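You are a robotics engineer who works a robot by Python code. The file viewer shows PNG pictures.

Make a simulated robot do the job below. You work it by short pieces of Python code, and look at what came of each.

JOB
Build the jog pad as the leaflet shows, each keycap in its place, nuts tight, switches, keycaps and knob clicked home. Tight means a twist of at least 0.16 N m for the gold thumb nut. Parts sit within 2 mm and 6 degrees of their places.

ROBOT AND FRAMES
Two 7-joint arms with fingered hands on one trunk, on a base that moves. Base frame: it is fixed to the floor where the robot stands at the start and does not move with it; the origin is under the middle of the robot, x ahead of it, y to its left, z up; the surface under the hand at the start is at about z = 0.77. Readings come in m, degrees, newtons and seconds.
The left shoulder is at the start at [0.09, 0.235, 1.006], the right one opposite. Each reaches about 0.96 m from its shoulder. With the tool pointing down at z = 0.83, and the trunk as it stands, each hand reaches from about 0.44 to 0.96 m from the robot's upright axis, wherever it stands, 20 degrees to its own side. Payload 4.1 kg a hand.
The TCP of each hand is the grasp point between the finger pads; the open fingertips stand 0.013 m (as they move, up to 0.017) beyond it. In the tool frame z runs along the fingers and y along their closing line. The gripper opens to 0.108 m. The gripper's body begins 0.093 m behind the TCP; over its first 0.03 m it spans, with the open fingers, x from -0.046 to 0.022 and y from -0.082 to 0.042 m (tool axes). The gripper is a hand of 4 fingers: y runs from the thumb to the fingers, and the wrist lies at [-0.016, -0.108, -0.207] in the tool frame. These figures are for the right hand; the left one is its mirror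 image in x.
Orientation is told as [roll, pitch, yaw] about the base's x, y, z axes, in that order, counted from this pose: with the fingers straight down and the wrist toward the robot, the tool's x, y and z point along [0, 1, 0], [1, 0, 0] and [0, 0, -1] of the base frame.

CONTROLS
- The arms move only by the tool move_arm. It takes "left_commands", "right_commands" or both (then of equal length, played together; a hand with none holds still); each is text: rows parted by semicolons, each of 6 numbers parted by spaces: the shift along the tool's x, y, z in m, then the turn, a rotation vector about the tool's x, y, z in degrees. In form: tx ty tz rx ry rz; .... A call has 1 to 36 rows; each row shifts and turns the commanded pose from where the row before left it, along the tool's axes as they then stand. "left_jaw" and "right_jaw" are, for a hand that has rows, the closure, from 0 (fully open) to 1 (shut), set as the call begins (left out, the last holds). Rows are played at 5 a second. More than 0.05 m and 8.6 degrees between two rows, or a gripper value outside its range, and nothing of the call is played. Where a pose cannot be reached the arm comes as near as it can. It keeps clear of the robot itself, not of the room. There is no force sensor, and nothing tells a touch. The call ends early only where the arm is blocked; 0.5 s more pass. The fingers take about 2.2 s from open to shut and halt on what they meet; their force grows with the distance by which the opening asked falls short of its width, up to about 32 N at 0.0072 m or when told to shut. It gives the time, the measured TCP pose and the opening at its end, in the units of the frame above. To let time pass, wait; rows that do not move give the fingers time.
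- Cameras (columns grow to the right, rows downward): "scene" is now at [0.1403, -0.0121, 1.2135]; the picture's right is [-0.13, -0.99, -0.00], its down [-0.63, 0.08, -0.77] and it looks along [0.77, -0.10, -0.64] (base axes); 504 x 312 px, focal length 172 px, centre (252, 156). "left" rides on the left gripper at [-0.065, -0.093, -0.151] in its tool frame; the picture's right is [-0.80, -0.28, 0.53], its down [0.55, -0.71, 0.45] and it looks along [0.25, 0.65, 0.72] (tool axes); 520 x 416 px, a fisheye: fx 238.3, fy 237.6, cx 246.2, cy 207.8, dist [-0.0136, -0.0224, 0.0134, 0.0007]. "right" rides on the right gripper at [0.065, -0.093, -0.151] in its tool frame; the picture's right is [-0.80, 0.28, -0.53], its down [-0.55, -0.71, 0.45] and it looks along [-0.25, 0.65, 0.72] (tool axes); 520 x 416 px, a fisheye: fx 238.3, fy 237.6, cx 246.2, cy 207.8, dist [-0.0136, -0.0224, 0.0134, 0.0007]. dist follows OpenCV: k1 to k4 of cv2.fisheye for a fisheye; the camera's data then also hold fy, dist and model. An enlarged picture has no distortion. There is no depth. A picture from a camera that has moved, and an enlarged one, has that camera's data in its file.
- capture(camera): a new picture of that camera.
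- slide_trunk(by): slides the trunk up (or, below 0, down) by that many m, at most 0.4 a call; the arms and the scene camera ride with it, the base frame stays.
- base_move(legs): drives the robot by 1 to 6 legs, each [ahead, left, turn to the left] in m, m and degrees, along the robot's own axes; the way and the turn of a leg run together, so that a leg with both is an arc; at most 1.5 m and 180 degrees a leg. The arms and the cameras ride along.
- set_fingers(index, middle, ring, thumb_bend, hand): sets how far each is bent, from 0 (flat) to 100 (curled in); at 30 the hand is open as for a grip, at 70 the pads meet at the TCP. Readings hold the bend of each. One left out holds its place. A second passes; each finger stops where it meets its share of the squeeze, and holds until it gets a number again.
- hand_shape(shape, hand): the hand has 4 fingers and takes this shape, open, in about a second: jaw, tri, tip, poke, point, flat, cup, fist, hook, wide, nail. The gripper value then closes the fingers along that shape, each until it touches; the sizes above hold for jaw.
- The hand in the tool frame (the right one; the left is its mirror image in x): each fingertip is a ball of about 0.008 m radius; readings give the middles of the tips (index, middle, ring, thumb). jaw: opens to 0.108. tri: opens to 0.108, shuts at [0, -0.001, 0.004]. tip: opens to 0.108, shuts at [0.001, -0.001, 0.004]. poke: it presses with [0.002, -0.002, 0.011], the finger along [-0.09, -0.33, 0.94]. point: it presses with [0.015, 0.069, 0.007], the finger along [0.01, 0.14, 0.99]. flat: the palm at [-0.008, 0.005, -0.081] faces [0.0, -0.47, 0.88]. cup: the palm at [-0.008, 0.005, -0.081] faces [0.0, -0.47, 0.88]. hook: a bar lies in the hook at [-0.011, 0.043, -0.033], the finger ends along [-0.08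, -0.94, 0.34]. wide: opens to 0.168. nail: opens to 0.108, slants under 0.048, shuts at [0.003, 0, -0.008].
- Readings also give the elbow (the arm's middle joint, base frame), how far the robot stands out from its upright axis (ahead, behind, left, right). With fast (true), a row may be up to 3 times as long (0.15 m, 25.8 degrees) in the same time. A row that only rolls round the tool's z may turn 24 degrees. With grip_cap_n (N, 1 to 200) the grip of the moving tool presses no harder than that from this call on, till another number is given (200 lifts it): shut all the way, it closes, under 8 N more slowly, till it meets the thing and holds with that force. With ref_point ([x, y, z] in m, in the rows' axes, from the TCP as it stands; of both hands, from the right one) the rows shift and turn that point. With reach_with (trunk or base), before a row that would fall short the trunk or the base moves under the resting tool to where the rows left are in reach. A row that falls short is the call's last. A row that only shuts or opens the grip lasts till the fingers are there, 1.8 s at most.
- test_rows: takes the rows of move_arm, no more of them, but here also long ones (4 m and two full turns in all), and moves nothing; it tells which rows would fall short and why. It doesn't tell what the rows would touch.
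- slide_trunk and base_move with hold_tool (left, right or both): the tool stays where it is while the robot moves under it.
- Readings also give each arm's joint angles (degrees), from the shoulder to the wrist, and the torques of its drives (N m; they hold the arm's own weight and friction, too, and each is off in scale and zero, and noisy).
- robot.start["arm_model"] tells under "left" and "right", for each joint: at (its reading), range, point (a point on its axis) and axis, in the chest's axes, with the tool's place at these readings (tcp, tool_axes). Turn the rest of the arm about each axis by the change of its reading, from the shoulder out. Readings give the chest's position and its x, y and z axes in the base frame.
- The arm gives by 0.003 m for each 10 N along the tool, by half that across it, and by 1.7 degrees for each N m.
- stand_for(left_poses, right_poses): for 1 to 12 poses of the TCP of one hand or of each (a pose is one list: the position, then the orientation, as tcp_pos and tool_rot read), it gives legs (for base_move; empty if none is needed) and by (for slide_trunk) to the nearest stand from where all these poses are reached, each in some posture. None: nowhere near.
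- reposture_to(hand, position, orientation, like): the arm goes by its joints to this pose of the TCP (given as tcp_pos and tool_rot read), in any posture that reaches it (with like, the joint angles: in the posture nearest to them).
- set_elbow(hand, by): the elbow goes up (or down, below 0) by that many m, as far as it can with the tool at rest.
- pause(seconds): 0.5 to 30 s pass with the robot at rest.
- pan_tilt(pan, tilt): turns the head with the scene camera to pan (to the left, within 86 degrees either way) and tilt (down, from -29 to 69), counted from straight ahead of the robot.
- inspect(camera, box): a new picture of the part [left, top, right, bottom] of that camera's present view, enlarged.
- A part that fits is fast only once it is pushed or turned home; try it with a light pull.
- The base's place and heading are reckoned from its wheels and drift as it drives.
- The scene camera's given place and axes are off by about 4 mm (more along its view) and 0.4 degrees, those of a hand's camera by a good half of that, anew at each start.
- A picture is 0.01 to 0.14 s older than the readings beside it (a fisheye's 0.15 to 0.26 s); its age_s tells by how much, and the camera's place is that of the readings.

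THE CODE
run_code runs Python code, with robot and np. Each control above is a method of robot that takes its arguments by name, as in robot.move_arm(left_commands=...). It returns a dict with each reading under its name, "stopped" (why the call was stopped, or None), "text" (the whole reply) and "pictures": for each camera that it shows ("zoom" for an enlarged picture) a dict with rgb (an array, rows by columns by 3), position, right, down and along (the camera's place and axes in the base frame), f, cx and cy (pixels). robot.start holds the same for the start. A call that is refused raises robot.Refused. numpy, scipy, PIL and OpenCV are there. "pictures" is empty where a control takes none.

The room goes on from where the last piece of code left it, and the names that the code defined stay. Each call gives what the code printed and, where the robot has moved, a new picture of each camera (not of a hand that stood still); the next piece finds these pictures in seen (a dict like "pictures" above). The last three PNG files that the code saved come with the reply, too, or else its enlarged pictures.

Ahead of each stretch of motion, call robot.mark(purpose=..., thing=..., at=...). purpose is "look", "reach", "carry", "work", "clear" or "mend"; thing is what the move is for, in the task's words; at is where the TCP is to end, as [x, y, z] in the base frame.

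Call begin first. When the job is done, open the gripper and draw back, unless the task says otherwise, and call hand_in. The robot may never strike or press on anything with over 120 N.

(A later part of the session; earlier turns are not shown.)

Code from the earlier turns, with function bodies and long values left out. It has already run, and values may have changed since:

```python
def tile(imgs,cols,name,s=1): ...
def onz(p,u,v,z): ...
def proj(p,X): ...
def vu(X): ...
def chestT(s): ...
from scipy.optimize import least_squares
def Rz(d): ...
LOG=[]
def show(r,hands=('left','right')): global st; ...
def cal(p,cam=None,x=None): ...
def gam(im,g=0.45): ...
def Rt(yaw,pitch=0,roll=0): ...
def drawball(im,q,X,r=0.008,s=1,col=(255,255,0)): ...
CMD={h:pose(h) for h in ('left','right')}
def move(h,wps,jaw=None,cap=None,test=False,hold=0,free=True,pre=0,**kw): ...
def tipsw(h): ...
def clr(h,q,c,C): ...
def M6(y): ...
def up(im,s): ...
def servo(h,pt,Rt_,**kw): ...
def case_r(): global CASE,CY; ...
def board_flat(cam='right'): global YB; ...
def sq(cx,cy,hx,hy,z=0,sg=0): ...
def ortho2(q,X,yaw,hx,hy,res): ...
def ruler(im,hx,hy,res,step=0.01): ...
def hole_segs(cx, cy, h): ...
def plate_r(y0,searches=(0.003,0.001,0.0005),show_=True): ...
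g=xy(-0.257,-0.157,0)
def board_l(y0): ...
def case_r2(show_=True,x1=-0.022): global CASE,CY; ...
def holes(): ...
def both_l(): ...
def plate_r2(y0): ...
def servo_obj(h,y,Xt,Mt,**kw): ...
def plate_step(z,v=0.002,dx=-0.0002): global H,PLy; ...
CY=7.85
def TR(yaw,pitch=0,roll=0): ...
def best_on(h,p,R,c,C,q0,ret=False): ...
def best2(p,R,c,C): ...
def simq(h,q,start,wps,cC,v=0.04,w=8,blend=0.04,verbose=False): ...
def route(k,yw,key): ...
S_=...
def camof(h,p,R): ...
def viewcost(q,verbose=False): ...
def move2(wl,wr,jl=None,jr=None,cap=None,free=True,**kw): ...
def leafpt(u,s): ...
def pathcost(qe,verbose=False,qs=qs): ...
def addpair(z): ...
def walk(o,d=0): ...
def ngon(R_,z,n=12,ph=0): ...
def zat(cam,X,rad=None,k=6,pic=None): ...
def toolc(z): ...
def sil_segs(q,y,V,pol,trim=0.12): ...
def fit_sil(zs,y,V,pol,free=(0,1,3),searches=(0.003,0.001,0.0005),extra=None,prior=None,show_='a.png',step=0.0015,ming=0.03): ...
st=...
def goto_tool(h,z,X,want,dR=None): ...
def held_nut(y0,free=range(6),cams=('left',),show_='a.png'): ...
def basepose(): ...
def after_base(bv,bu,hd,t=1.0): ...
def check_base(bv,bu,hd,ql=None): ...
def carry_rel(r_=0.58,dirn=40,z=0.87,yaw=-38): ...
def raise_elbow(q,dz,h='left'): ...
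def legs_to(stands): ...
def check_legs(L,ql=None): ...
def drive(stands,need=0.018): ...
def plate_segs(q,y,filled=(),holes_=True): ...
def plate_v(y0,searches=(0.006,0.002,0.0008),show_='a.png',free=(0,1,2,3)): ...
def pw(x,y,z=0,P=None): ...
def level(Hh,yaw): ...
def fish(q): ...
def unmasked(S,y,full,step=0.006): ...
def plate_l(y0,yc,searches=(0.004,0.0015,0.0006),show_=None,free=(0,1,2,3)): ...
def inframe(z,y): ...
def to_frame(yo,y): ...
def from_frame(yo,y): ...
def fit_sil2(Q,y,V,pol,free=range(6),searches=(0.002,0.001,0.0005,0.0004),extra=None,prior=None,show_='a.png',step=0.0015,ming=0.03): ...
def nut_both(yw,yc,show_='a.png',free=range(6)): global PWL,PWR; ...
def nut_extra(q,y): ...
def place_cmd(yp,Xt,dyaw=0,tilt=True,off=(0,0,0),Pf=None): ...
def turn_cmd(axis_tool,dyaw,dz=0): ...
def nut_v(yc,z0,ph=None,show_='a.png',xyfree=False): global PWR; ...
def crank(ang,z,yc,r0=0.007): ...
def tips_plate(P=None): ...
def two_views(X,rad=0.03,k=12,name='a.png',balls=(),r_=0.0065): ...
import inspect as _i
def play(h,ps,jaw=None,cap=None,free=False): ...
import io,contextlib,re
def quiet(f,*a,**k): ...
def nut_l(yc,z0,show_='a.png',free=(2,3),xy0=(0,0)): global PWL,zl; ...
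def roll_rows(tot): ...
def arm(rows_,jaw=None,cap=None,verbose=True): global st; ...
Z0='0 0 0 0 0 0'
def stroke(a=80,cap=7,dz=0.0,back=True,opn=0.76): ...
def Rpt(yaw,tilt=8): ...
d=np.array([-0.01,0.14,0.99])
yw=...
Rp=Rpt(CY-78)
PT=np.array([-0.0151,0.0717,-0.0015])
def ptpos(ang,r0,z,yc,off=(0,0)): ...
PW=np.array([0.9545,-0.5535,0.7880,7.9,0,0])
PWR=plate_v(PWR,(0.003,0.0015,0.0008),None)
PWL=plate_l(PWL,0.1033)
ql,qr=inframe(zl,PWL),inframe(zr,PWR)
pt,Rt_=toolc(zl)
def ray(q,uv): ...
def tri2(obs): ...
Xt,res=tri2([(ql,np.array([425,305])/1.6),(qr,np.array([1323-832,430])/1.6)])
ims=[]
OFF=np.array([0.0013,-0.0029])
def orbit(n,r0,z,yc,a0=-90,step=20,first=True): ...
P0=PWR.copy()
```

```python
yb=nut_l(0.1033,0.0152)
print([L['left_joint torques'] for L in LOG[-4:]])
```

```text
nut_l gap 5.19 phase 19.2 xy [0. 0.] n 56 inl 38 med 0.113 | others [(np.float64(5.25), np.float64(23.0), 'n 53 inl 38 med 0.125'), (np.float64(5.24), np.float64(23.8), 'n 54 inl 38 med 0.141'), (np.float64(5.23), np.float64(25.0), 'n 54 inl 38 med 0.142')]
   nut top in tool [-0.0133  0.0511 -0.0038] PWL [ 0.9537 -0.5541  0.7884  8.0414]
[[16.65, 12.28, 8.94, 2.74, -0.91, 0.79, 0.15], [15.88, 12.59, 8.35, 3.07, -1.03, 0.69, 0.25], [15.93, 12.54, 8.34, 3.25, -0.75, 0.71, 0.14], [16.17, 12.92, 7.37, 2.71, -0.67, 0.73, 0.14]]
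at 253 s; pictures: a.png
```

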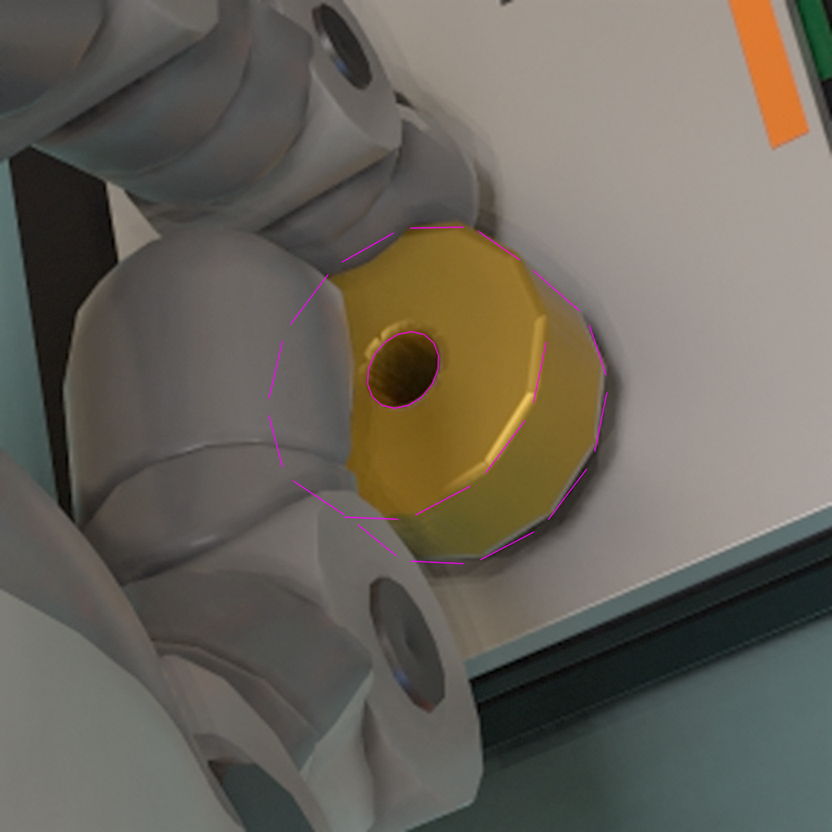

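```python
P0=PWR.copy()
orbit(1,0.0137,0.0095,0.1033,first=False)
yn=nut_v(0.1033,0.0145,show_='b.png');print('case moved',np.round((PWR-P0)[:4]*[1000,1000,1000,1],2),st['left_fingertips'][0],st['left_joint torques'])
yb=nut_l(0.1033,0.0146)
```

```text
t 257.5 stopped None base [0.2773, -0.2338, -47.2] chest [0.2824, -0.2318, 1.2001]
left [0.9369, -0.3969, 0.8069] vu [ 0.4066 -0.4406  0.8069] [0.1, 8.1, -69.8] w 0.0001 q [38.1, 76.9, -64.7, 115.6, 51.3, -43.4, 37.6]
  rows 18 err mm [ 3.  -1.6  0.9] deg [ 0.13 -0.06  0.34] [26.0, 99.0, 100.0, 99.0]
efit [ 0.9542 -0.555   0.7885  7.984   0.      0.    ] n 366 inl 358 med 0.087
  nut gap 4.95 mm  y 0.20 phase 13.5
  nut gap 4.98 mm  y 0.18 phase 25.5
  nut gap 5.00 mm  y 0.18 phase 18.0
case moved [ 0.1  -0.09 -0.17 -0.05] [-0.0138, 0.0704, -0.0009] [14.9, 12.01, 7.85, 4.25, -0.53, 0.56, 0.11]
nut_l gap 5.09 phase 16.8 xy [0. 0.] n 56 inl 40 med 0.103 | others [(np.float64(5.11), np.float64(15.8), 'n 56 inl 39 med 0.105'), (np.float64(5.1), np.float64(15.9), 'n 56 inl 39 med 0.106'), (np.float64(5.11), np.float64(16.5), 'n 57 inl 40 med 0.109')]
   nut top in tool [-0.014   0.0519 -0.0031] PWL [ 0.954  -0.5531  0.7887  8.0925]
at 258 s; pictures: scene, left, b.png, a.png
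```

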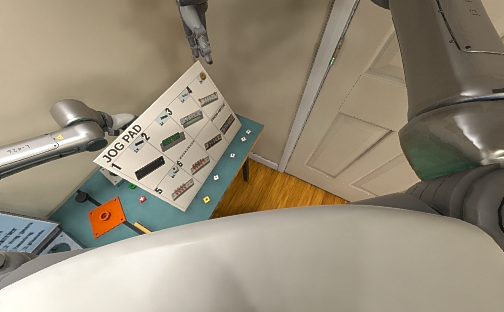

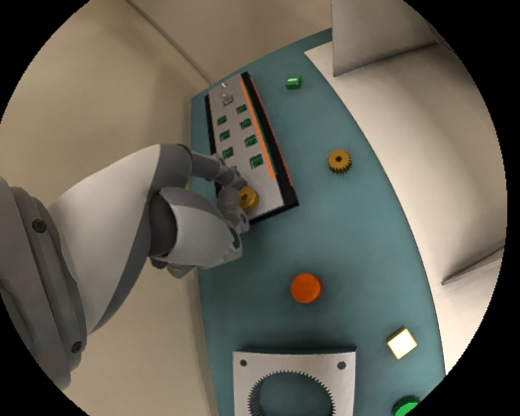

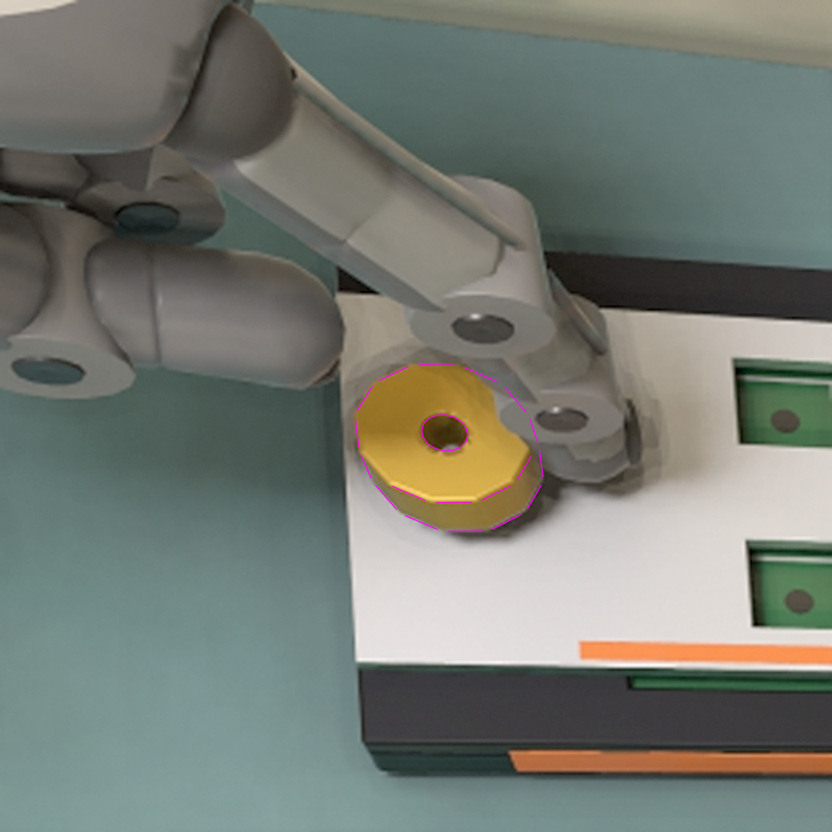

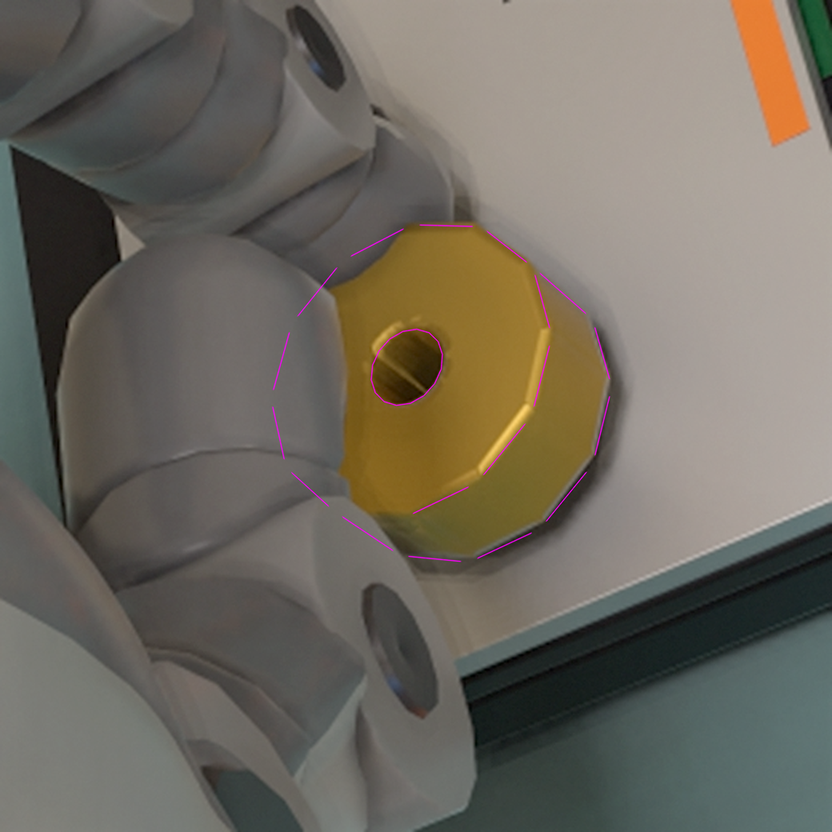

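```python
XA=pw(0,0.1033,0)
robot.mark(purpose='reach',thing='gold thumb nut',at=[float(x) for x in XA+[0,0,0.0135]])
move('left',[(ptpos(-90,0.022,0.014,0.1033,OFF),Rp),(ptpos(-90,0.03,0.036,0.1033,OFF),Rp),(XA+[0,0,0.048],Rt(CY-70))],v=0.025,blend=0.008,free=False)
show(robot.hand_shape(shape='tri',hand='left'),('left',))
move('left',[(XA+[0,0,0.036],Rt(CY-58))],jaw=0.75,cap=8,n=9,free=False)
print(st['left_fingertips'],tips_plate())
two_views(pw(0,0.1033,0.02),0.04,k=10,balls=tipsw('left'))
```

```text
t 259.1 stopped None base [0.2773, -0.2338, -47.2] chest [0.2819, -0.2317, 1.2001]
left [0.9407, -0.4524, 0.8366] vu [ 0.4047 -0.4962  0.8366] [0.0, 0.0, -62.1] w 0.0001 q [36.6, 72.1, -59.5, 115.6, 38.9, -46.9, 51.8]
  rows 5 err mm [ 0.4 -1.2  0.6] deg [-0.   -0.    0.05] [28.0, 99.0, 100.0, 99.0]
t 260.1 stopped None base [0.2773, -0.2338, -47.2] chest [0.2819, -0.2316, 1.2001]
left [0.9406, -0.4523, 0.8364] vu [ 0.4046 -0.4961  0.8364] [-0.2, -0.1, -62.1] w 0.1043 q [36.6, 72.1, -59.5, 115.6, 38.8, -46.8, 51.8]
t 262.1 stopped None base [0.2773, -0.2338, -47.2] chest [0.2826, -0.2321, 1.1993]
left [0.9411, -0.4518, 0.8249] vu [ 0.4052 -0.4957  0.8249] [0.0, 0.1, -50.1] w 0.0279 q [34.8, 68.9, -58.5, 116.0, 31.0, -55.5, 65.5]
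  rows 9 err mm [ 0.8 -0.6  0.9] deg [0.08 0.06 0.05] [62.0, 61.0, 95.0, 59.0]
[[-0.0091, 0.0191, 0.0043], [0.009, 0.0204, 0.0035], [0.0273, -0.0069, -0.0604], [0.0018, -0.0212, 0.0036]] [[ 0.0031  0.0816  0.0326]
 [ 0.0191  0.0901  0.0334]
 [ 0.0203  0.1228  0.0973]
 [-0.009   0.1215  0.0333]]
at 262 s; pictures: scene, left, a.png
```

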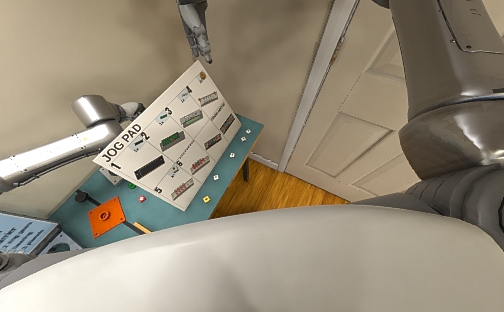

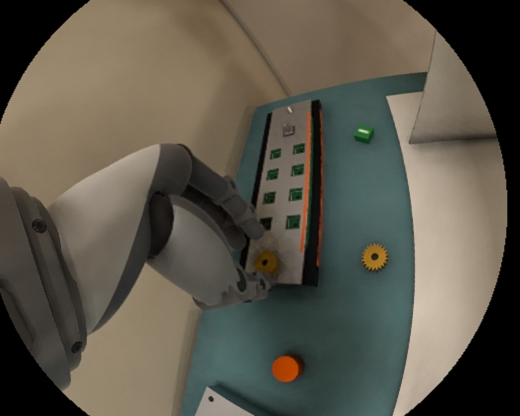

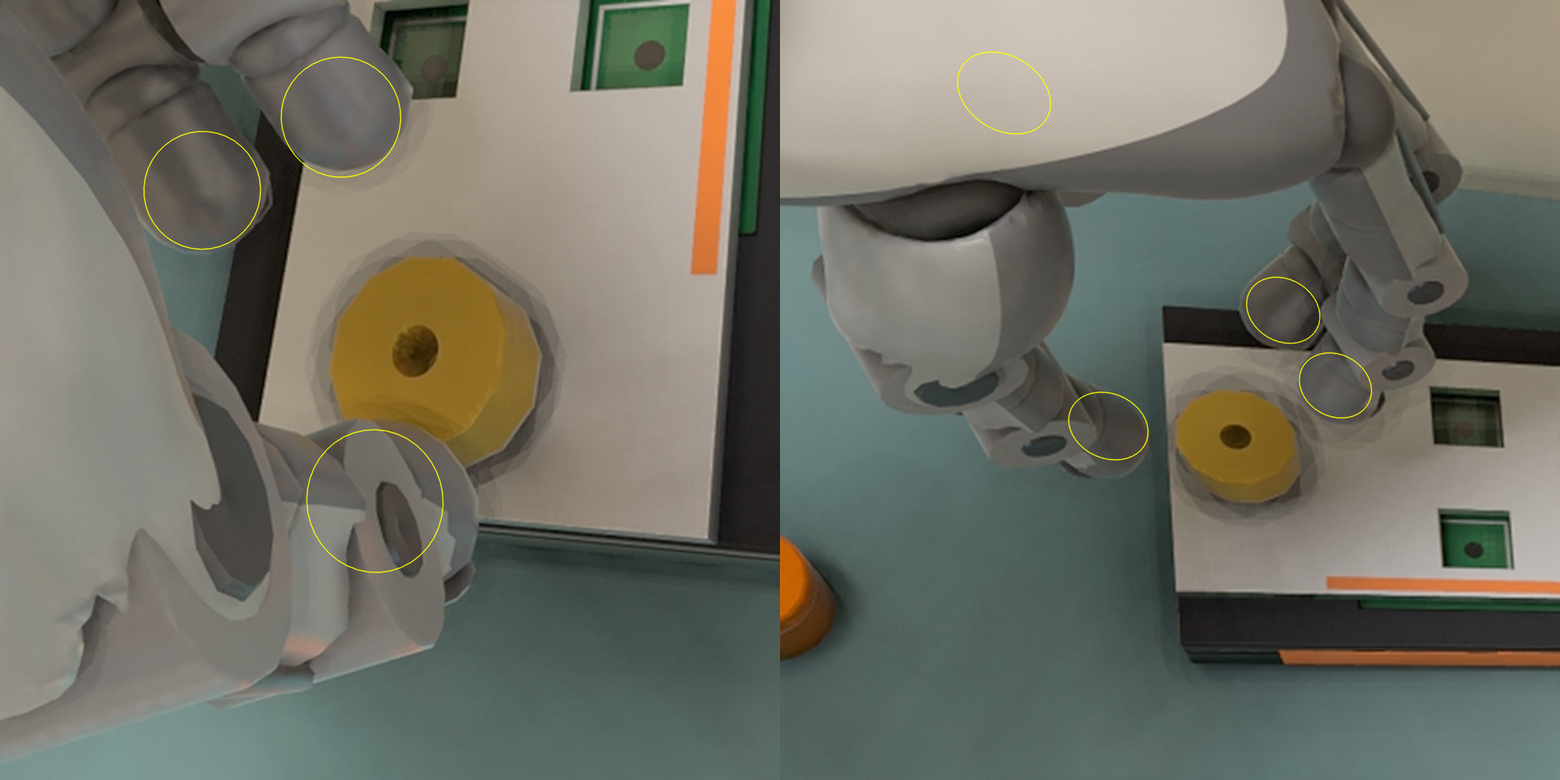

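```python
def room():
    c_,C_=chestT(st);return min(clr('left',np.array(st['left_joint angles']),c_+[0.0025,0.0007,-0.0036],C_))
def strokes(n,a=81,cap=8,dz=0.00008,opn=0.78,need=0.008,lastback=True):
    for i in range(n):
        arm(Z0+'; '+roll_rows(a),1.0,cap,verbose=False);m1=room();tq=st['left_joint torques'][6];yw=st['left_tool_rot'][2]
        if i==n-1 and not lastback: print(st['clock'],m1,tq,yw);break
        k=int(np.ceil((a-2)/22));arm('0 0 %.5f 0 0 -2; '%dz+roll_rows(-(a-2)),opn,verbose=False);m2=room()
        print(st['clock'],m1,m2,'tq',tq,'yaw',yw,st['left_tool_rot'][2],'w',st['left_width'],np.round(st['left_joint angles']).astype(int))
        if min(m1[0],m2[0])<need: print('too near');return False
    return True
move('left',[(XA+[0,0,0.02],Rt(CY-38)),(XA+[0,0,0.0132],Rt(CY-24))],v=0.012,w=8,blend=0.004,free=False)
y2=nut_l(0.1033,0.015,show_=None)
robot.mark(purpose='work',thing='gold thumb nut',at=[float(x) for x in CMD['left'][0]])
strokes(5)
y2=nut_l(0.1033,0.0142)
```

```text
t 264.0 stopped None base [0.2773, -0.2338, -47.2] chest [0.2825, -0.2324, 1.1998]
left [0.9414, -0.4508, 0.801] vu [ 0.4056 -0.4947  0.801 ] [0.1, -0.2, -16.1] w 0.0279 q [33.0, 57.3, -56.2, 113.6, 20.8, -83.3, 93.6]
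  rows 7 err mm [ 1.1  0.4 -0.2] deg [ 0.04 -0.22  0.05] [60.0, 60.0, 95.0, 59.0]
nut_l gap 4.76 phase 12.8 xy [0. 0.] n 72 inl 54 med 0.103 | others [(np.float64(4.76), np.float64(12.5), 'n 72 inl 53 med 0.113'), (np.float64(4.77), np.float64(17.0), 'n 74 inl 58 med 0.128'), (np.float64(4.75), np.float64(16.2), 'n 74 inl 53 med 0.126')]
   nut top in tool [-0.0003 -0.0006 -0.0005] PWL [ 0.9526 -0.554   0.7879  8.0481]
267.6 (0.02, 'back') (0.015, 'leaf') tq 0.0 yaw -97.1 -15.9 w 0.024 [ 31  56 -53 114  20 -84  92]
271.5 (0.02, 'back') (0.016, 'leaf') tq 0.29 yaw -97.3 -16.0 w 0.0259 [ 30  55 -52 113  20 -85  90]
275.0 (0.019, 'back') (0.015, 'leaf') tq 0.13 yaw -96.9 -16.0 w 0.0247 [ 29  54 -50 113  19 -85  89]
279.1 (0.021, 'back') (0.014, 'leaf') tq 0.08 yaw -96.8 -15.9 w 0.0236 [ 27  51 -46 113  17 -87  86]
282.8 (0.02, 'back') (0.014, 'leaf') tq 0.12 yaw -97.2 -15.9 w 0.0229 [ 27  52 -46 113  17 -86  86]
nut_l gap 4.35 phase 9.1 xy [0. 0.] n 68 inl 49 med 0.118 | others [(np.float64(4.34), np.float64(8.7), 'n 67 inl 48 med 0.118'), (np.float64(4.34), np.float64(8.9), 'n 68 inl 48 med 0.121'), (np.float64(4.33), np.float64(11.1), 'n 68 inl 49 med 0.132')]
   nut top in tool [-0.0003 -0.0012  0.0001] PWL [ 0.9548 -0.5518  0.7859  9.4348]
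at 283 s; pictures: scene, left, a.png
```

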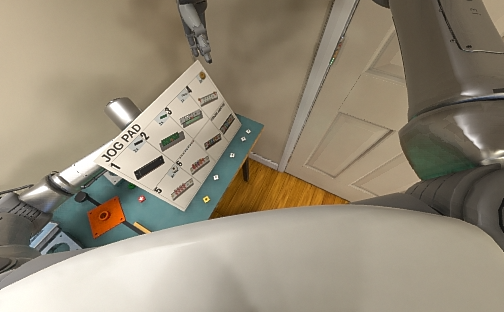

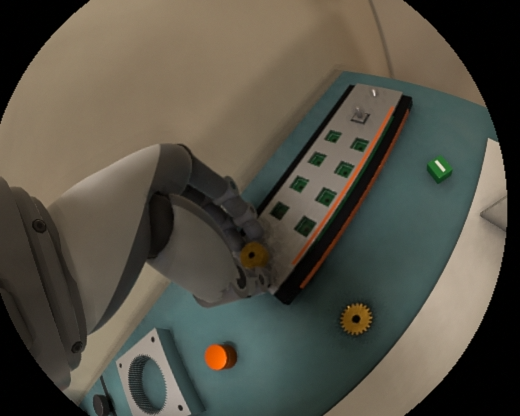

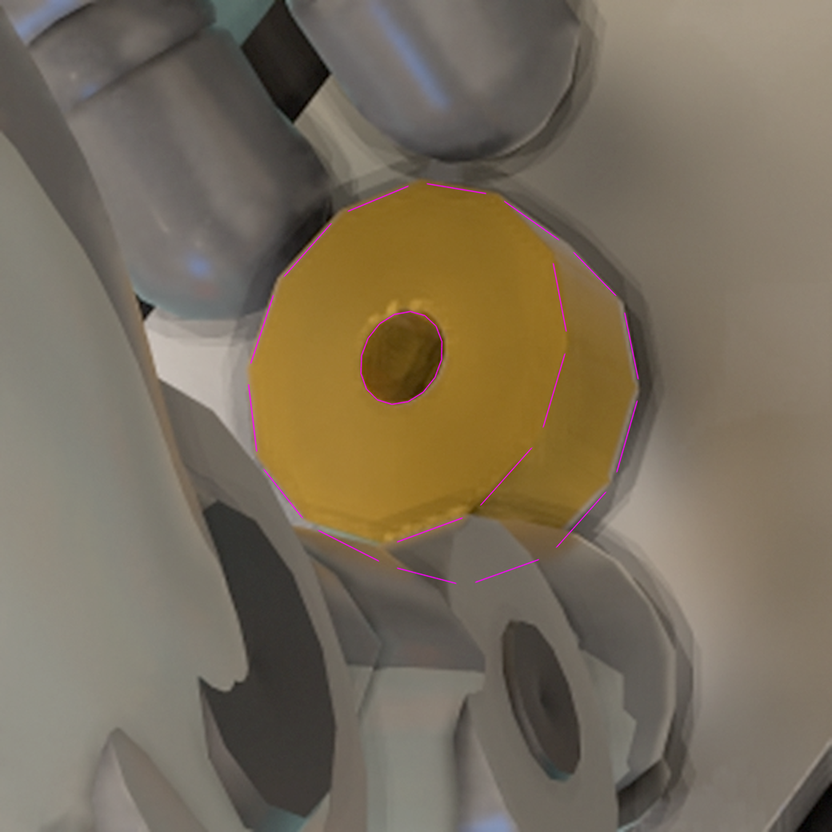

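```python
def strokes(n,a=81,cap=8,dz=0.0001,opn=0.76,need=0.008,lastback=True):
    for i in range(n):
        arm(Z0+'; '+roll_rows(a),1.0,cap,verbose=False);m1=room();tq=st['left_joint torques'][6];yw=st['left_tool_rot'][2];w1=st['left_width']
        if i==n-1 and not lastback: print(st['clock'],m1,tq,yw);break
        arm(Z0+'; '+roll_rows(-a)+('; 0 0 %.5f 0 0 0'%(dz*n) if i==n-1 and dz else ''),opn,verbose=False);m2=room()
        print(st['clock'],m1,m2,'tq',tq,'yaw',yw,st['left_tool_rot'][2],'w',w1,st['left_width'],np.round(st['left_joint angles']).astype(int))
        if min(m1[0],m2[0])<need: print('too near');return False
    return True
PWR=plate_v(PWR,(0.003,0.0015,0.0008),None)
PWL=plate_l(PWL,0.1033,show_='b.png')
strokes(6,dz=0)
y2=nut_l(0.1033,0.0133)
PWR=plate_v(PWR,(0.003,0.0015,0.0008),None)
```

```text
efit [ 0.9543 -0.5546  0.7893  8.0066  0.      0.    ] n 352 inl 338 med 0.078
efit [ 0.9549 -0.5518  0.786   9.4388  0.      0.    ] n 236 inl 234 med 0.034
287.3 (0.021, 'back') (0.013, 'leaf') tq 0.06 yaw -97.0 -16.2 w 0.0148 0.0248 [ 25  49 -42 112  16 -87  82]
291.8 (0.021, 'back') (0.012, 'leaf') tq 0.07 yaw -96.9 -16.0 w 0.0143 0.0257 [ 24  48 -41 112  15 -88  82]
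296.0 (0.021, 'back') (0.013, 'leaf') tq 0.05 yaw -96.9 -16.1 w 0.0114 0.0261 [ 24  47 -40 112  14 -88  80]
300.7 (0.019, 'back') (0.011, 'leaf') tq 0.04 yaw -97.0 -16.1 w 0.0155 0.0262 [ 23  46 -39 112  14 -89  78]
304.9 (0.02, 'back') (0.011, 'leaf') tq 0.28 yaw -96.9 -15.9 w 0.0141 0.025 [ 22  45 -38 112  13 -89  78]
309.6 (0.019, 'back') (0.011, 'leaf') tq 0.1 yaw -96.9 -16.2 w 0.0132 0.0262 [ 23  46 -39 112  14 -89  79]
nut_l gap 3.49 phase 25.5 xy [0. 0.] n 69 inl 50 med 0.126 | others [(np.float64(3.47), np.float64(25.0), 'n 69 inl 49 med 0.134'), (np.float64(3.46), np.float64(1.2), 'n 66 inl 46 med 0.148'), (np.float64(3.4), np.float64(12.4), 'n 66 inl 44 med 0.166')]
   nut top in tool [-0.0002 -0.0014  0.0003] PWL [ 0.9544 -0.5526  0.7876  9.1484]
efit [ 0.9539 -0.5546  0.7892  7.9793  0.      0.    ] n 355 inl 336 med 0.08
at 310 s; pictures: scene, left, b.png, a.png
```

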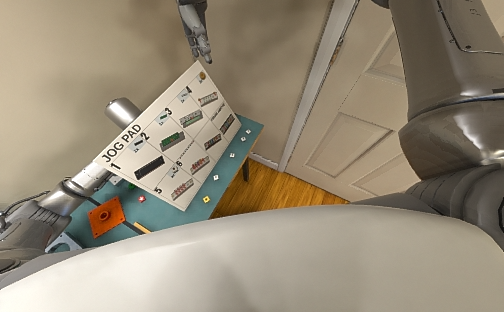

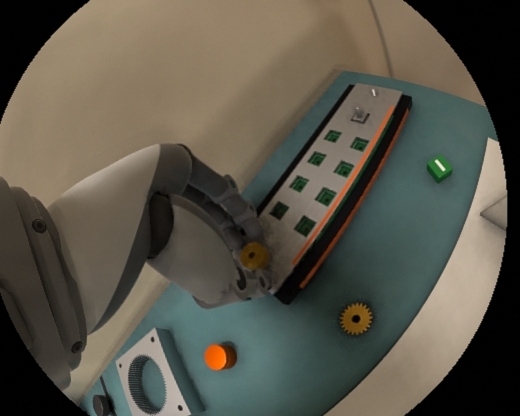

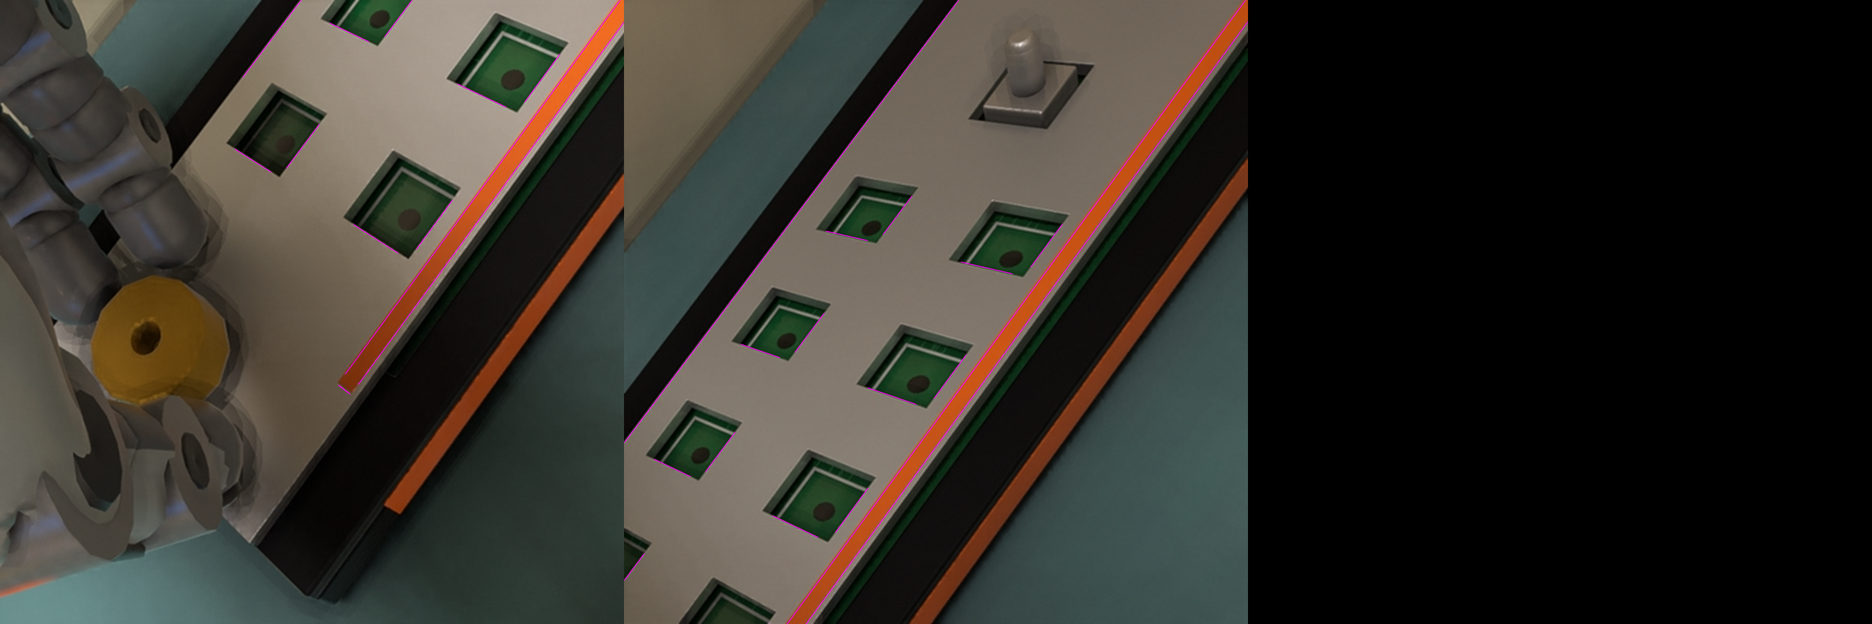

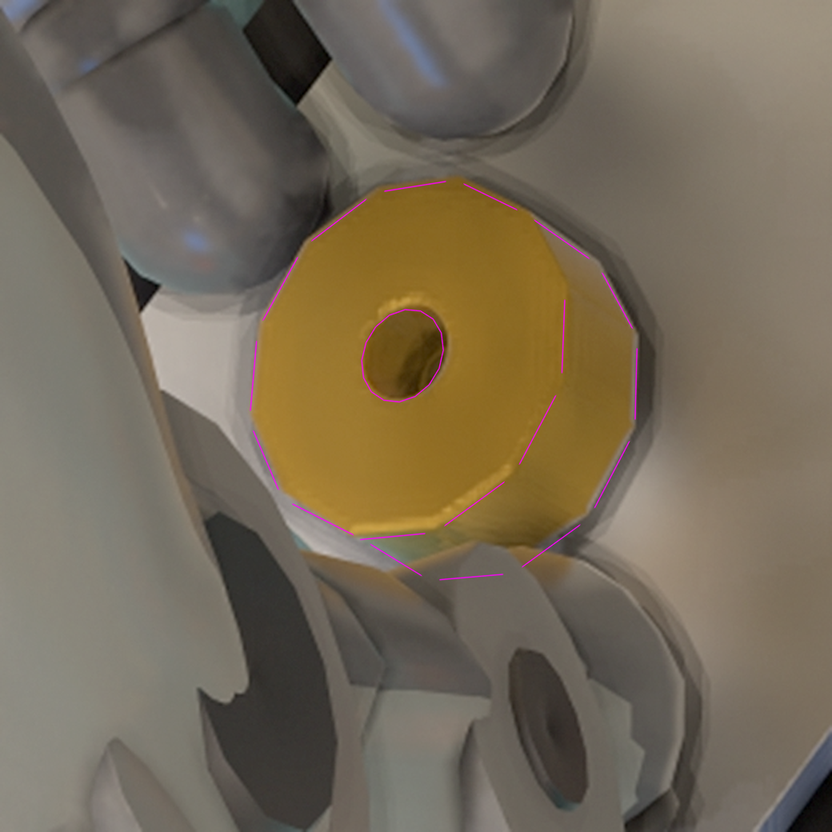

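```python
strokes(10,cap=12,dz=0.00008)
y2=nut_l(0.1033,0.0119)
PWR=plate_v(PWR,(0.003,0.0015,0.0008),None)
```

```text
314.1 (0.02, 'back') (0.011, 'leaf') tq 0.3 yaw -96.9 -16.0 w 0.0121 0.0254 [ 23  45 -38 112  13 -89  78]
318.4 (0.019, 'back') (0.012, 'leaf') tq 0.13 yaw -96.7 -16.2 w 0.0122 0.0264 [ 24  47 -40 112  14 -88  80]
323.0 (0.02, 'back') (0.011, 'leaf') tq 0.35 yaw -97.0 -16.2 w 0.0126 0.027 [ 23  46 -38 112  14 -89  78]
328.1 (0.02, 'back') (0.01, 'leaf') tq 0.25 yaw -96.8 -16.0 w 0.0131 0.0263 [ 22  45 -37 112  13 -90  77]
332.3 (0.021, 'back') (0.01, 'leaf') tq 0.22 yaw -96.9 -16.3 w 0.0136 0.0258 [ 23  46 -39 112  14 -89  79]
337.2 (0.02, 'back') (0.011, 'leaf') tq 0.18 yaw -97.0 -16.0 w 0.0088 0.028 [ 23  45 -38 112  13 -89  78]
342.3 (0.02, 'back') (0.011, 'leaf') tq 0.15 yaw -96.7 -16.1 w 0.0118 0.0282 [ 23  46 -39 112  14 -89  79]
346.8 (0.02, 'back') (0.011, 'leaf') tq 0.14 yaw -96.9 -16.5 w 0.0086 0.0261 [ 23  45 -38 112  14 -89  78]
352.0 (0.02, 'back') (0.012, 'leaf') tq 0.09 yaw -96.7 -15.9 w 0.0057 0.0269 [ 24  47 -40 112  14 -88  80]
357.2 (0.019, 'back') (0.012, 'leaf') tq 0.31 yaw -97.0 -16.2 w 0.0069 0.0262 [ 23  46 -38 112  14 -89  78]
nut_l gap 3.03 phase 6.0 xy [0. 0.] n 8 inl 6 med 0.06 | others [(np.float64(2.65), np.float64(26.5), 'n 11 inl 8 med 0.115'), (np.float64(2.7), np.float64(29.6), 'n 12 inl 8 med 0.165'), (np.float64(2.89), np.float64(13.6), 'n 11 inl 6 med 0.241')]
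   nut top in tool [0.0022 0.0014 0.0002] PWL [ 0.9539 -0.5507  0.7879  6.1994]
efit [ 0.9562 -0.554   0.7846  7.9633  0.      0.    ] n 142 inl 47 med 0.564
at 357 s; pictures: scene, a.png
```

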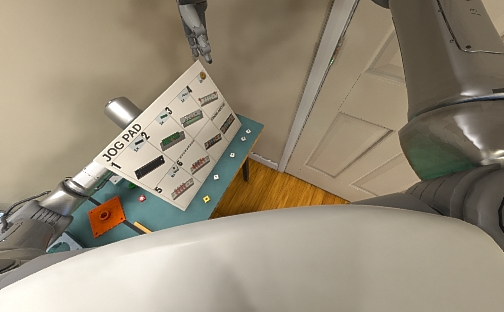

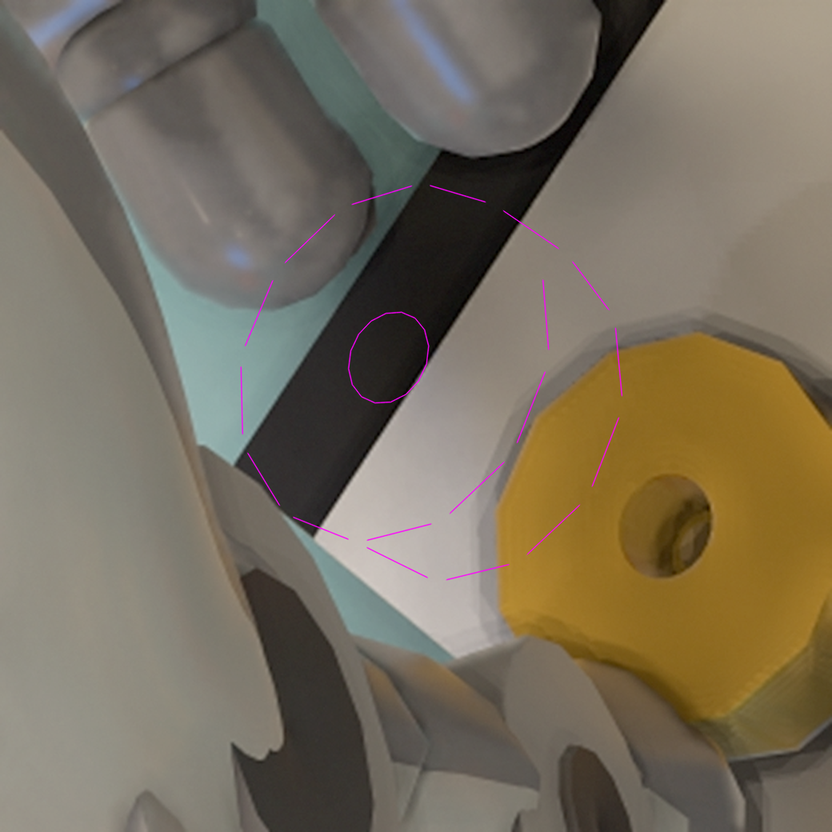

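```python
pl=robot.capture(camera='left')['pictures']['left']
zr=zat('right',PW[:3],0.17)
tile([up(pl['rgb'],2),up(zr['rgb'],2)],2,'a.png',0.9)
print(tips_plate())
for L in LOG[-20:]: print(L['clock'],L['left_tcp_pos'],L['left_tool_rot'],L['left_width'],L['left_bend'],[L['left_fingertips'][i] for i in (0,1,3)],L['left_joint torques'][4:])
```

```text
[[ 0.0168  0.0868  0.009 ]
 [ 0.0227  0.104   0.0094]
 [ 0.0056  0.1323  0.0729]
 [-0.0221  0.1167  0.0087]]
311.6 [0.9417, -0.4507, 0.8] [0.0, 0.2, -96.9] 0.0121 [65.0, 67.0, 100.0, 65.0] [[-0.0099, 0.0144, 0.0042], [0.01, 0.0128, 0.0044], [-0.0002, -0.015, 0.0032]] [-0.36, 1.17, 0.3]
314.1 [0.9417, -0.4516, 0.802] [-0.3, -0.2, -16.0] 0.0254 [60.0, 61.0, 95.0, 61.0] [[-0.0103, 0.0197, 0.0048], [0.0089, 0.0217, 0.0044], [0.0005, -0.0219, 0.0025]] [-1.43, 0.4, 0.2]
316.0 [0.9414, -0.4519, 0.7996] [0.1, 0.2, -96.7] 0.0122 [66.0, 66.0, 100.0, 65.0] [[-0.0096, 0.0121, 0.0037], [0.0095, 0.0129, 0.0027], [-0.0004, -0.0145, 0.003]] [-1.08, 1.43, 0.13]
318.4 [0.9418, -0.4518, 0.8027] [-0.3, -0.2, -16.2] 0.0264 [60.0, 61.0, 95.0, 60.0] [[-0.0096, 0.0214, 0.0039], [0.01, 0.0209, 0.0039], [0.0007, -0.0212, 0.0034]] [-1.44, 0.34, 0.15]
320.7 [0.9414, -0.4518, 0.801] [0.2, -0.1, -97.0] 0.0126 [64.0, 69.0, 100.0, 64.0] [[-0.0102, 0.0149, 0.0047], [0.0106, 0.0119, 0.0035], [-0.0003, -0.016, 0.0034]] [-0.14, 0.76, 0.35]
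323.0 [0.9403, -0.4515, 0.8011] [-0.3, 0.1, -16.2] 0.027 [60.0, 60.0, 95.0, 60.0] [[-0.01, 0.0206, 0.0039], [0.0098, 0.0209, 0.004], [0.0007, -0.0224, 0.0024]] [-1.43, 0.33, 0.2]
325.6 [0.9406, -0.452, 0.8007] [-0.1, 0.2, -96.8] 0.0131 [66.0, 69.0, 100.0, 64.0] [[-0.0101, 0.013, 0.0047], [0.0097, 0.011, 0.0031], [0.0001, -0.0155, 0.0034]] [-0.51, 1.24, 0.25]
328.1 [0.9402, -0.4512, 0.8019] [-0.2, -0.2, -16.0] 0.0263 [60.0, 60.0, 95.0, 60.0] [[-0.0089, 0.0208, 0.0054], [0.0093, 0.0208, 0.004], [0.0006, -0.0219, 0.0031]] [-1.47, 0.31, 0.14]
330.0 [0.9419, -0.4516, 0.8014] [0.1, -0.1, -96.9] 0.0136 [64.0, 69.0, 100.0, 63.0] [[-0.0102, 0.0152, 0.005], [0.0104, 0.0089, 0.0029], [0.0, -0.0161, 0.0025]] [-0.15, 0.89, 0.22]
332.3 [0.9407, -0.4529, 0.8019] [-0.3, -0.1, -16.3] 0.0258 [60.0, 60.0, 95.0, 60.0] [[-0.0093, 0.0196, 0.0034], [0.0096, 0.0206, 0.0044], [0.0014, -0.022, 0.0027]] [-1.45, 0.34, 0.14]
334.4 [0.9423, -0.452, 0.8019] [0.3, -0.3, -97.0] 0.0088 [62.0, 71.0, 100.0, 63.0] [[-0.0091, 0.0141, 0.0059], [0.0104, 0.0046, 0.002], [0.0002, -0.0164, 0.0025]] [-0.33, 0.19, 0.18]
337.2 [0.9402, -0.4519, 0.802] [-0.4, -0.3, -16.0] 0.028 [60.0, 60.0, 95.0, 59.0] [[-0.0091, 0.0195, 0.0042], [0.0087, 0.0216, 0.0043], [0.0018, -0.0218, 0.0026]] [-1.5, 0.36, 0.1]
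339.4 [0.9412, -0.4532, 0.8013] [0.1, -0.2, -96.7] 0.0118 [64.0, 71.0, 100.0, 62.0] [[-0.0101, 0.0138, 0.0056], [0.0095, 0.0052, 0.0013], [0.0004, -0.0168, 0.0018]] [-0.17, 0.46, 0.15]
342.3 [0.942, -0.4527, 0.8009] [-0.2, -0.3, -16.1] 0.0282 [60.0, 60.0, 95.0, 59.0] [[-0.0088, 0.0206, 0.0048], [0.0092, 0.021, 0.0038], [-0.0002, -0.0222, 0.0023]] [-1.41, 0.41, 0.19]
344.5 [0.943, -0.4533, 0.8022] [0.3, -0.1, -96.9] 0.0086 [63.0, 72.0, 100.0, 62.0] [[-0.0112, 0.0139, 0.0056], [0.01, 0.0007, 0.002], [0.0001, -0.0162, 0.0016]] [-0.34, 0.0, 0.14]
346.8 [0.9407, -0.4518, 0.8028] [-0.4, 0.0, -16.5] 0.0261 [60.0, 60.0, 95.0, 60.0] [[-0.0091, 0.021, 0.004], [0.0098, 0.0197, 0.0043], [0.0001, -0.0236, 0.0043]] [-1.64, 0.5, 0.13]
349.5 [0.942, -0.4537, 0.8026] [0.0, -0.3, -96.7] 0.0057 [63.0, 73.0, 100.0, 63.0] [[-0.0111, 0.0134, 0.0055], [0.0095, -0.0018, 0.001], [-0.0002, -0.0168, 0.0026]] [-0.5, 0.1, 0.09]
352.0 [0.9402, -0.4529, 0.8018] [-0.3, 0.0, -15.9] 0.0269 [60.0, 60.0, 95.0, 60.0] [[-0.009, 0.0211, 0.0045], [0.0097, 0.0204, 0.0043], [0.0022, -0.0232, 0.0042]] [-1.81, 0.65, 0.26]
354.4 [0.9422, -0.4556, 0.8017] [0.1, -0.1, -97.0] 0.0069 [65.0, 73.0, 100.0, 64.0] [[-0.0098, 0.0123, 0.0067], [0.0098, -0.0011, 0.0012], [-0.0001, -0.0137, 0.002]] [-0.38, -0.29, 0.31]
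357.2 [0.9413, -0.4504, 0.8011] [-0.2, 0.2, -16.2] 0.0262 [60.0, 60.0, 95.0, 59.0] [[-0.0092, 0.0213, 0.0041], [0.0089, 0.0197, 0.0036], [0.0022, -0.0264, 0.0045]] [-1.68, 2.01, 0.65]
at 357 s; pictures: a.png
```

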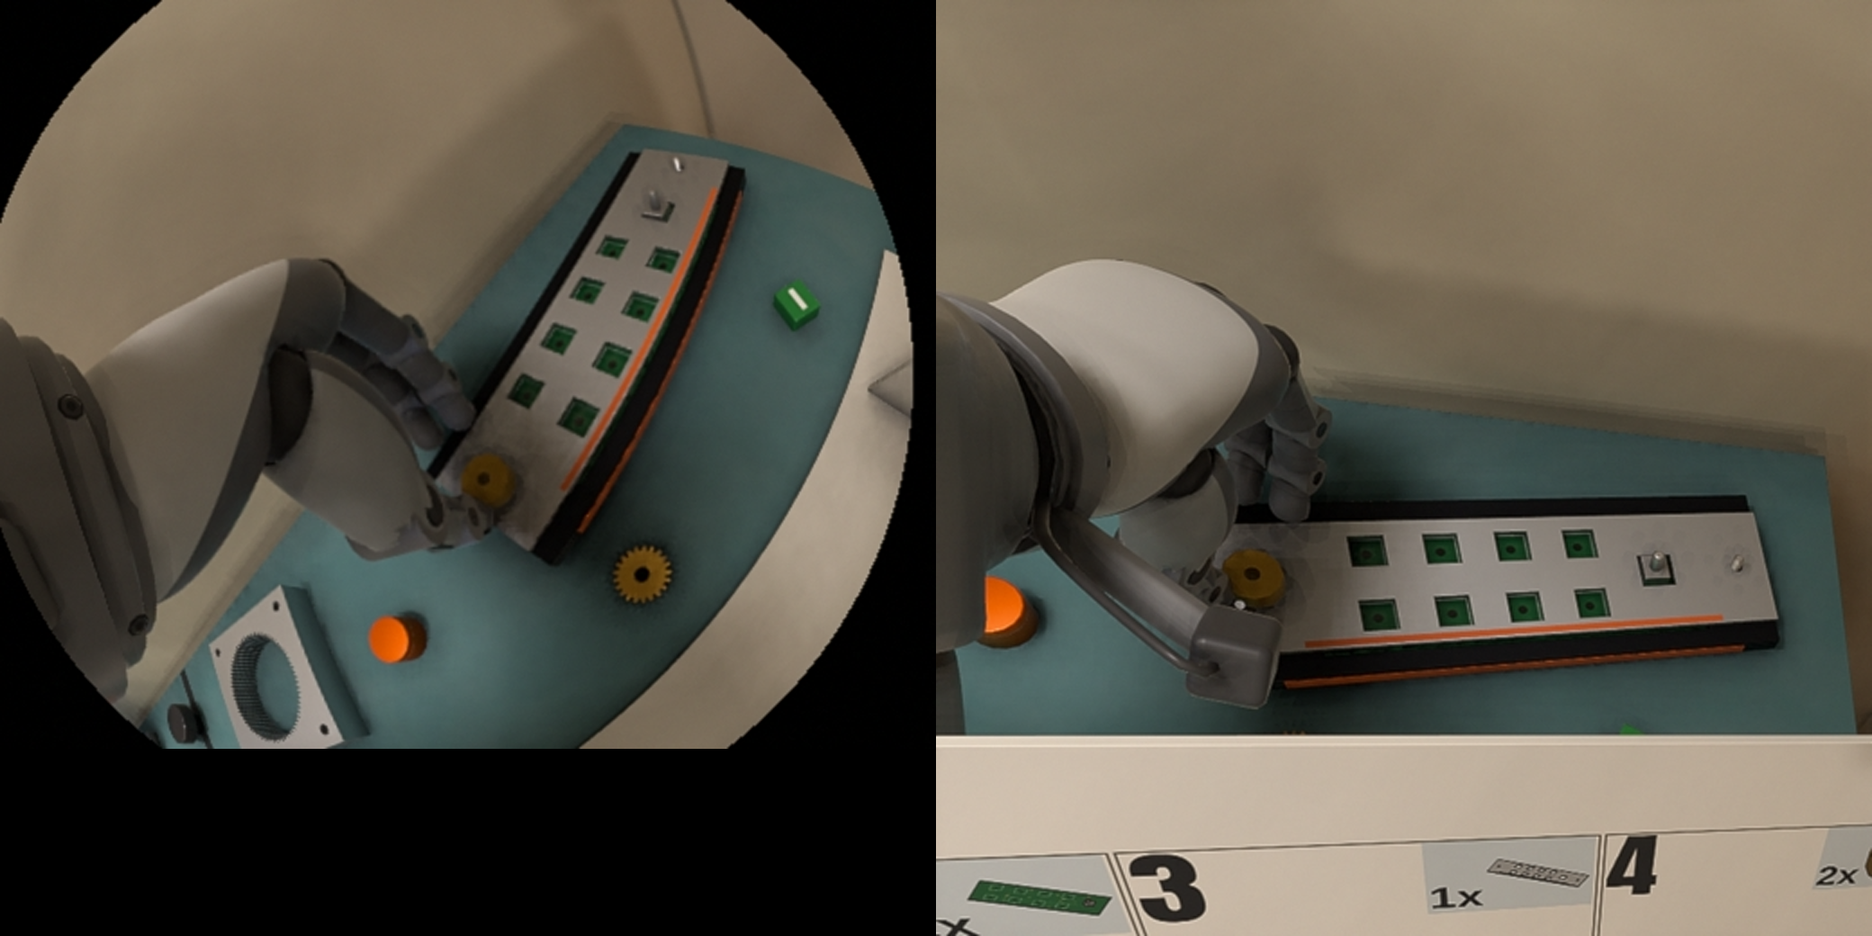

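```python
q=cal(zr)
def px2plate(q,uv,z): return onz(q,np.array(uv),z)
A_=onz(q,np.array([1305-936,643])/1.8,0.7885);B_=onz(q,np.array([1722-936,617])/1.8,0.7885);S_=onz(q,np.array([1738-936,566])/1.8,0.7905)
print(A_,B_,S_)
d=(A_-B_);yw=np.degrees(np.arctan2(d[1],d[0]))-90;print(yw)
g=np.array([*(S_[:2]+(Rz(yw)@[0,0.1027,0])[:2]),0.7885,yw,0,0]);print(g)
PWR=plate_v(g,(0.004,0.0015,0.0008),'b.png')
PWL=plate_l(PWR,0.1033,show_=None)
y2=nut_l(0.1033,0.0125)
print(vu(pw(0,0.1033,0,PWR)),vu(pw(0,-0.1027,0,PWR)))
```

```text
Traceback (most recent call last):
  File "code184", line 3, in <module>
    A_=onz(q,np.array([1305-936,643])/1.8,0.7885);B_=onz(q,np.array([1722-936,617])/1.8,0.7885);S_=onz(q,np.array([1738-936,566])/1.8,0.7905)
TypeError: onz() missing 1 required positional argument: 'z'
at 357 s; pictures: none, as the robot has not moved
```

```python
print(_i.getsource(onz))
A_=onz(q,(1305-936)/1.8,643/1.8,0.7885);B_=onz(q,(1722-936)/1.8,617/1.8,0.7885);S_=onz(q,(1738-936)/1.8,566/1.8,0.7905)
print(A_,B_,S_)
d=(A_-B_);yw=np.degrees(np.arctan2(d[1],d[0]))-90;print(yw)
g=np.array([*(S_[:2]+(Rz(yw)@[0,0.1027,0])[:2]),0.7885,yw,0,0]);print(g)
PWR=plate_v(g,(0.004,0.0015,0.0008),'b.png')
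PWL=plate_l(PWR,0.1033,show_=None)
y2=nut_l(0.1033,0.0125)
print(vu(pw(0,0.1033,0,PWR)),vu(pw(0,-0.1027,0,PWR)))
```

```text
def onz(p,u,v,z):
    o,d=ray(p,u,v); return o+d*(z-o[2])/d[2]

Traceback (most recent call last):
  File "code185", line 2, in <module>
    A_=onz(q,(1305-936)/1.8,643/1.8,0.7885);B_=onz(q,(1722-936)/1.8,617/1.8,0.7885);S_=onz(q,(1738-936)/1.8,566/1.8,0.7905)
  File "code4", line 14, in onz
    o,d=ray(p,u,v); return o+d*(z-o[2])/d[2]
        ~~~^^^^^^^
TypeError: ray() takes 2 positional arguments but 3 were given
at 357 s; pictures: none, as the robot has not moved
```

```python
import linecache
src={k:''.join(v[2]) for k,v in linecache.cache.items() if k.startswith('code') and len(v)>2}
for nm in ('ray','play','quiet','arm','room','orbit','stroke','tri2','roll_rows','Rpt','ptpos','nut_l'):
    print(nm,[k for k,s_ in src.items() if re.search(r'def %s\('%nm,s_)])
m=re.search(r'def ray\(.*?(?=\ndef )',src['code4'],re.S);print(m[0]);exec(m[0])
q=cal(zr)
A_=onz(q,(1305-936)/1.8,643/1.8,0.7885);B_=onz(q,(1722-936)/1.8,617/1.8,0.7885);S_=onz(q,(1738-936)/1.8,566/1.8,0.7905)
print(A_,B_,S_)
d=(A_-B_);yw=np.degrees(np.arctan2(d[1],d[0]))-90;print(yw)
g=np.array([*(S_[:2]+(Rz(yw)@[0,0.1027,0])[:2]),0.7885,yw,0,0]);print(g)
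PWR=plate_v(g,(0.004,0.0015,0.0008),'b.png')
PWL=plate_l(PWR,0.1033,show_=None)
y2=nut_l(0.1033,0.0125)
print(vu(pw(0,0.1033,0,PWR)),vu(pw(0,-0.1027,0,PWR)))
```

```text
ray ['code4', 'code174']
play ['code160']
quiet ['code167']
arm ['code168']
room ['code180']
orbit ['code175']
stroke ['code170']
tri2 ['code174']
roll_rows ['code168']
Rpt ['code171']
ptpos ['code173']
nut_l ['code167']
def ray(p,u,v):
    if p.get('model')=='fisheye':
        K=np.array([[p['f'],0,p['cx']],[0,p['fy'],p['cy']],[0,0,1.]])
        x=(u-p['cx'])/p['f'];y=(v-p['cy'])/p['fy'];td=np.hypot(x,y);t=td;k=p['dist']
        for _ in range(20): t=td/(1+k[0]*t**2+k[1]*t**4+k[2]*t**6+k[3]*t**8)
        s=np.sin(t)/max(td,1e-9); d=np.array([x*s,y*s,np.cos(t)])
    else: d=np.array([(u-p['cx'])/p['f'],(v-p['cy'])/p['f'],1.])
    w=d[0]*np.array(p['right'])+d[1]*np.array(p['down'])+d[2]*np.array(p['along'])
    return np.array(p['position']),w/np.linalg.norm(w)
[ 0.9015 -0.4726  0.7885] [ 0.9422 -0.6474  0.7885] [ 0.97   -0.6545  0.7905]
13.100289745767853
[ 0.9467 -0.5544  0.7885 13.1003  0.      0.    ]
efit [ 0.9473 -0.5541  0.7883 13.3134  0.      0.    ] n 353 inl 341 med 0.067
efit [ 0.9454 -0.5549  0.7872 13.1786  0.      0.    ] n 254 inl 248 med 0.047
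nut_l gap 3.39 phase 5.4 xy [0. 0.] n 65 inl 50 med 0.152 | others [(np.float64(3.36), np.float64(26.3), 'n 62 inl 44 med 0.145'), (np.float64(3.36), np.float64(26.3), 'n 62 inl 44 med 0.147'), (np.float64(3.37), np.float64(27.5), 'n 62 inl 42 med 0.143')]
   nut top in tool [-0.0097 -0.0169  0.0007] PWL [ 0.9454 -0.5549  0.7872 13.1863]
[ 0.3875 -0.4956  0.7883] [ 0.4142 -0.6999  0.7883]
at 357 s; pictures: b.png, a.png
```

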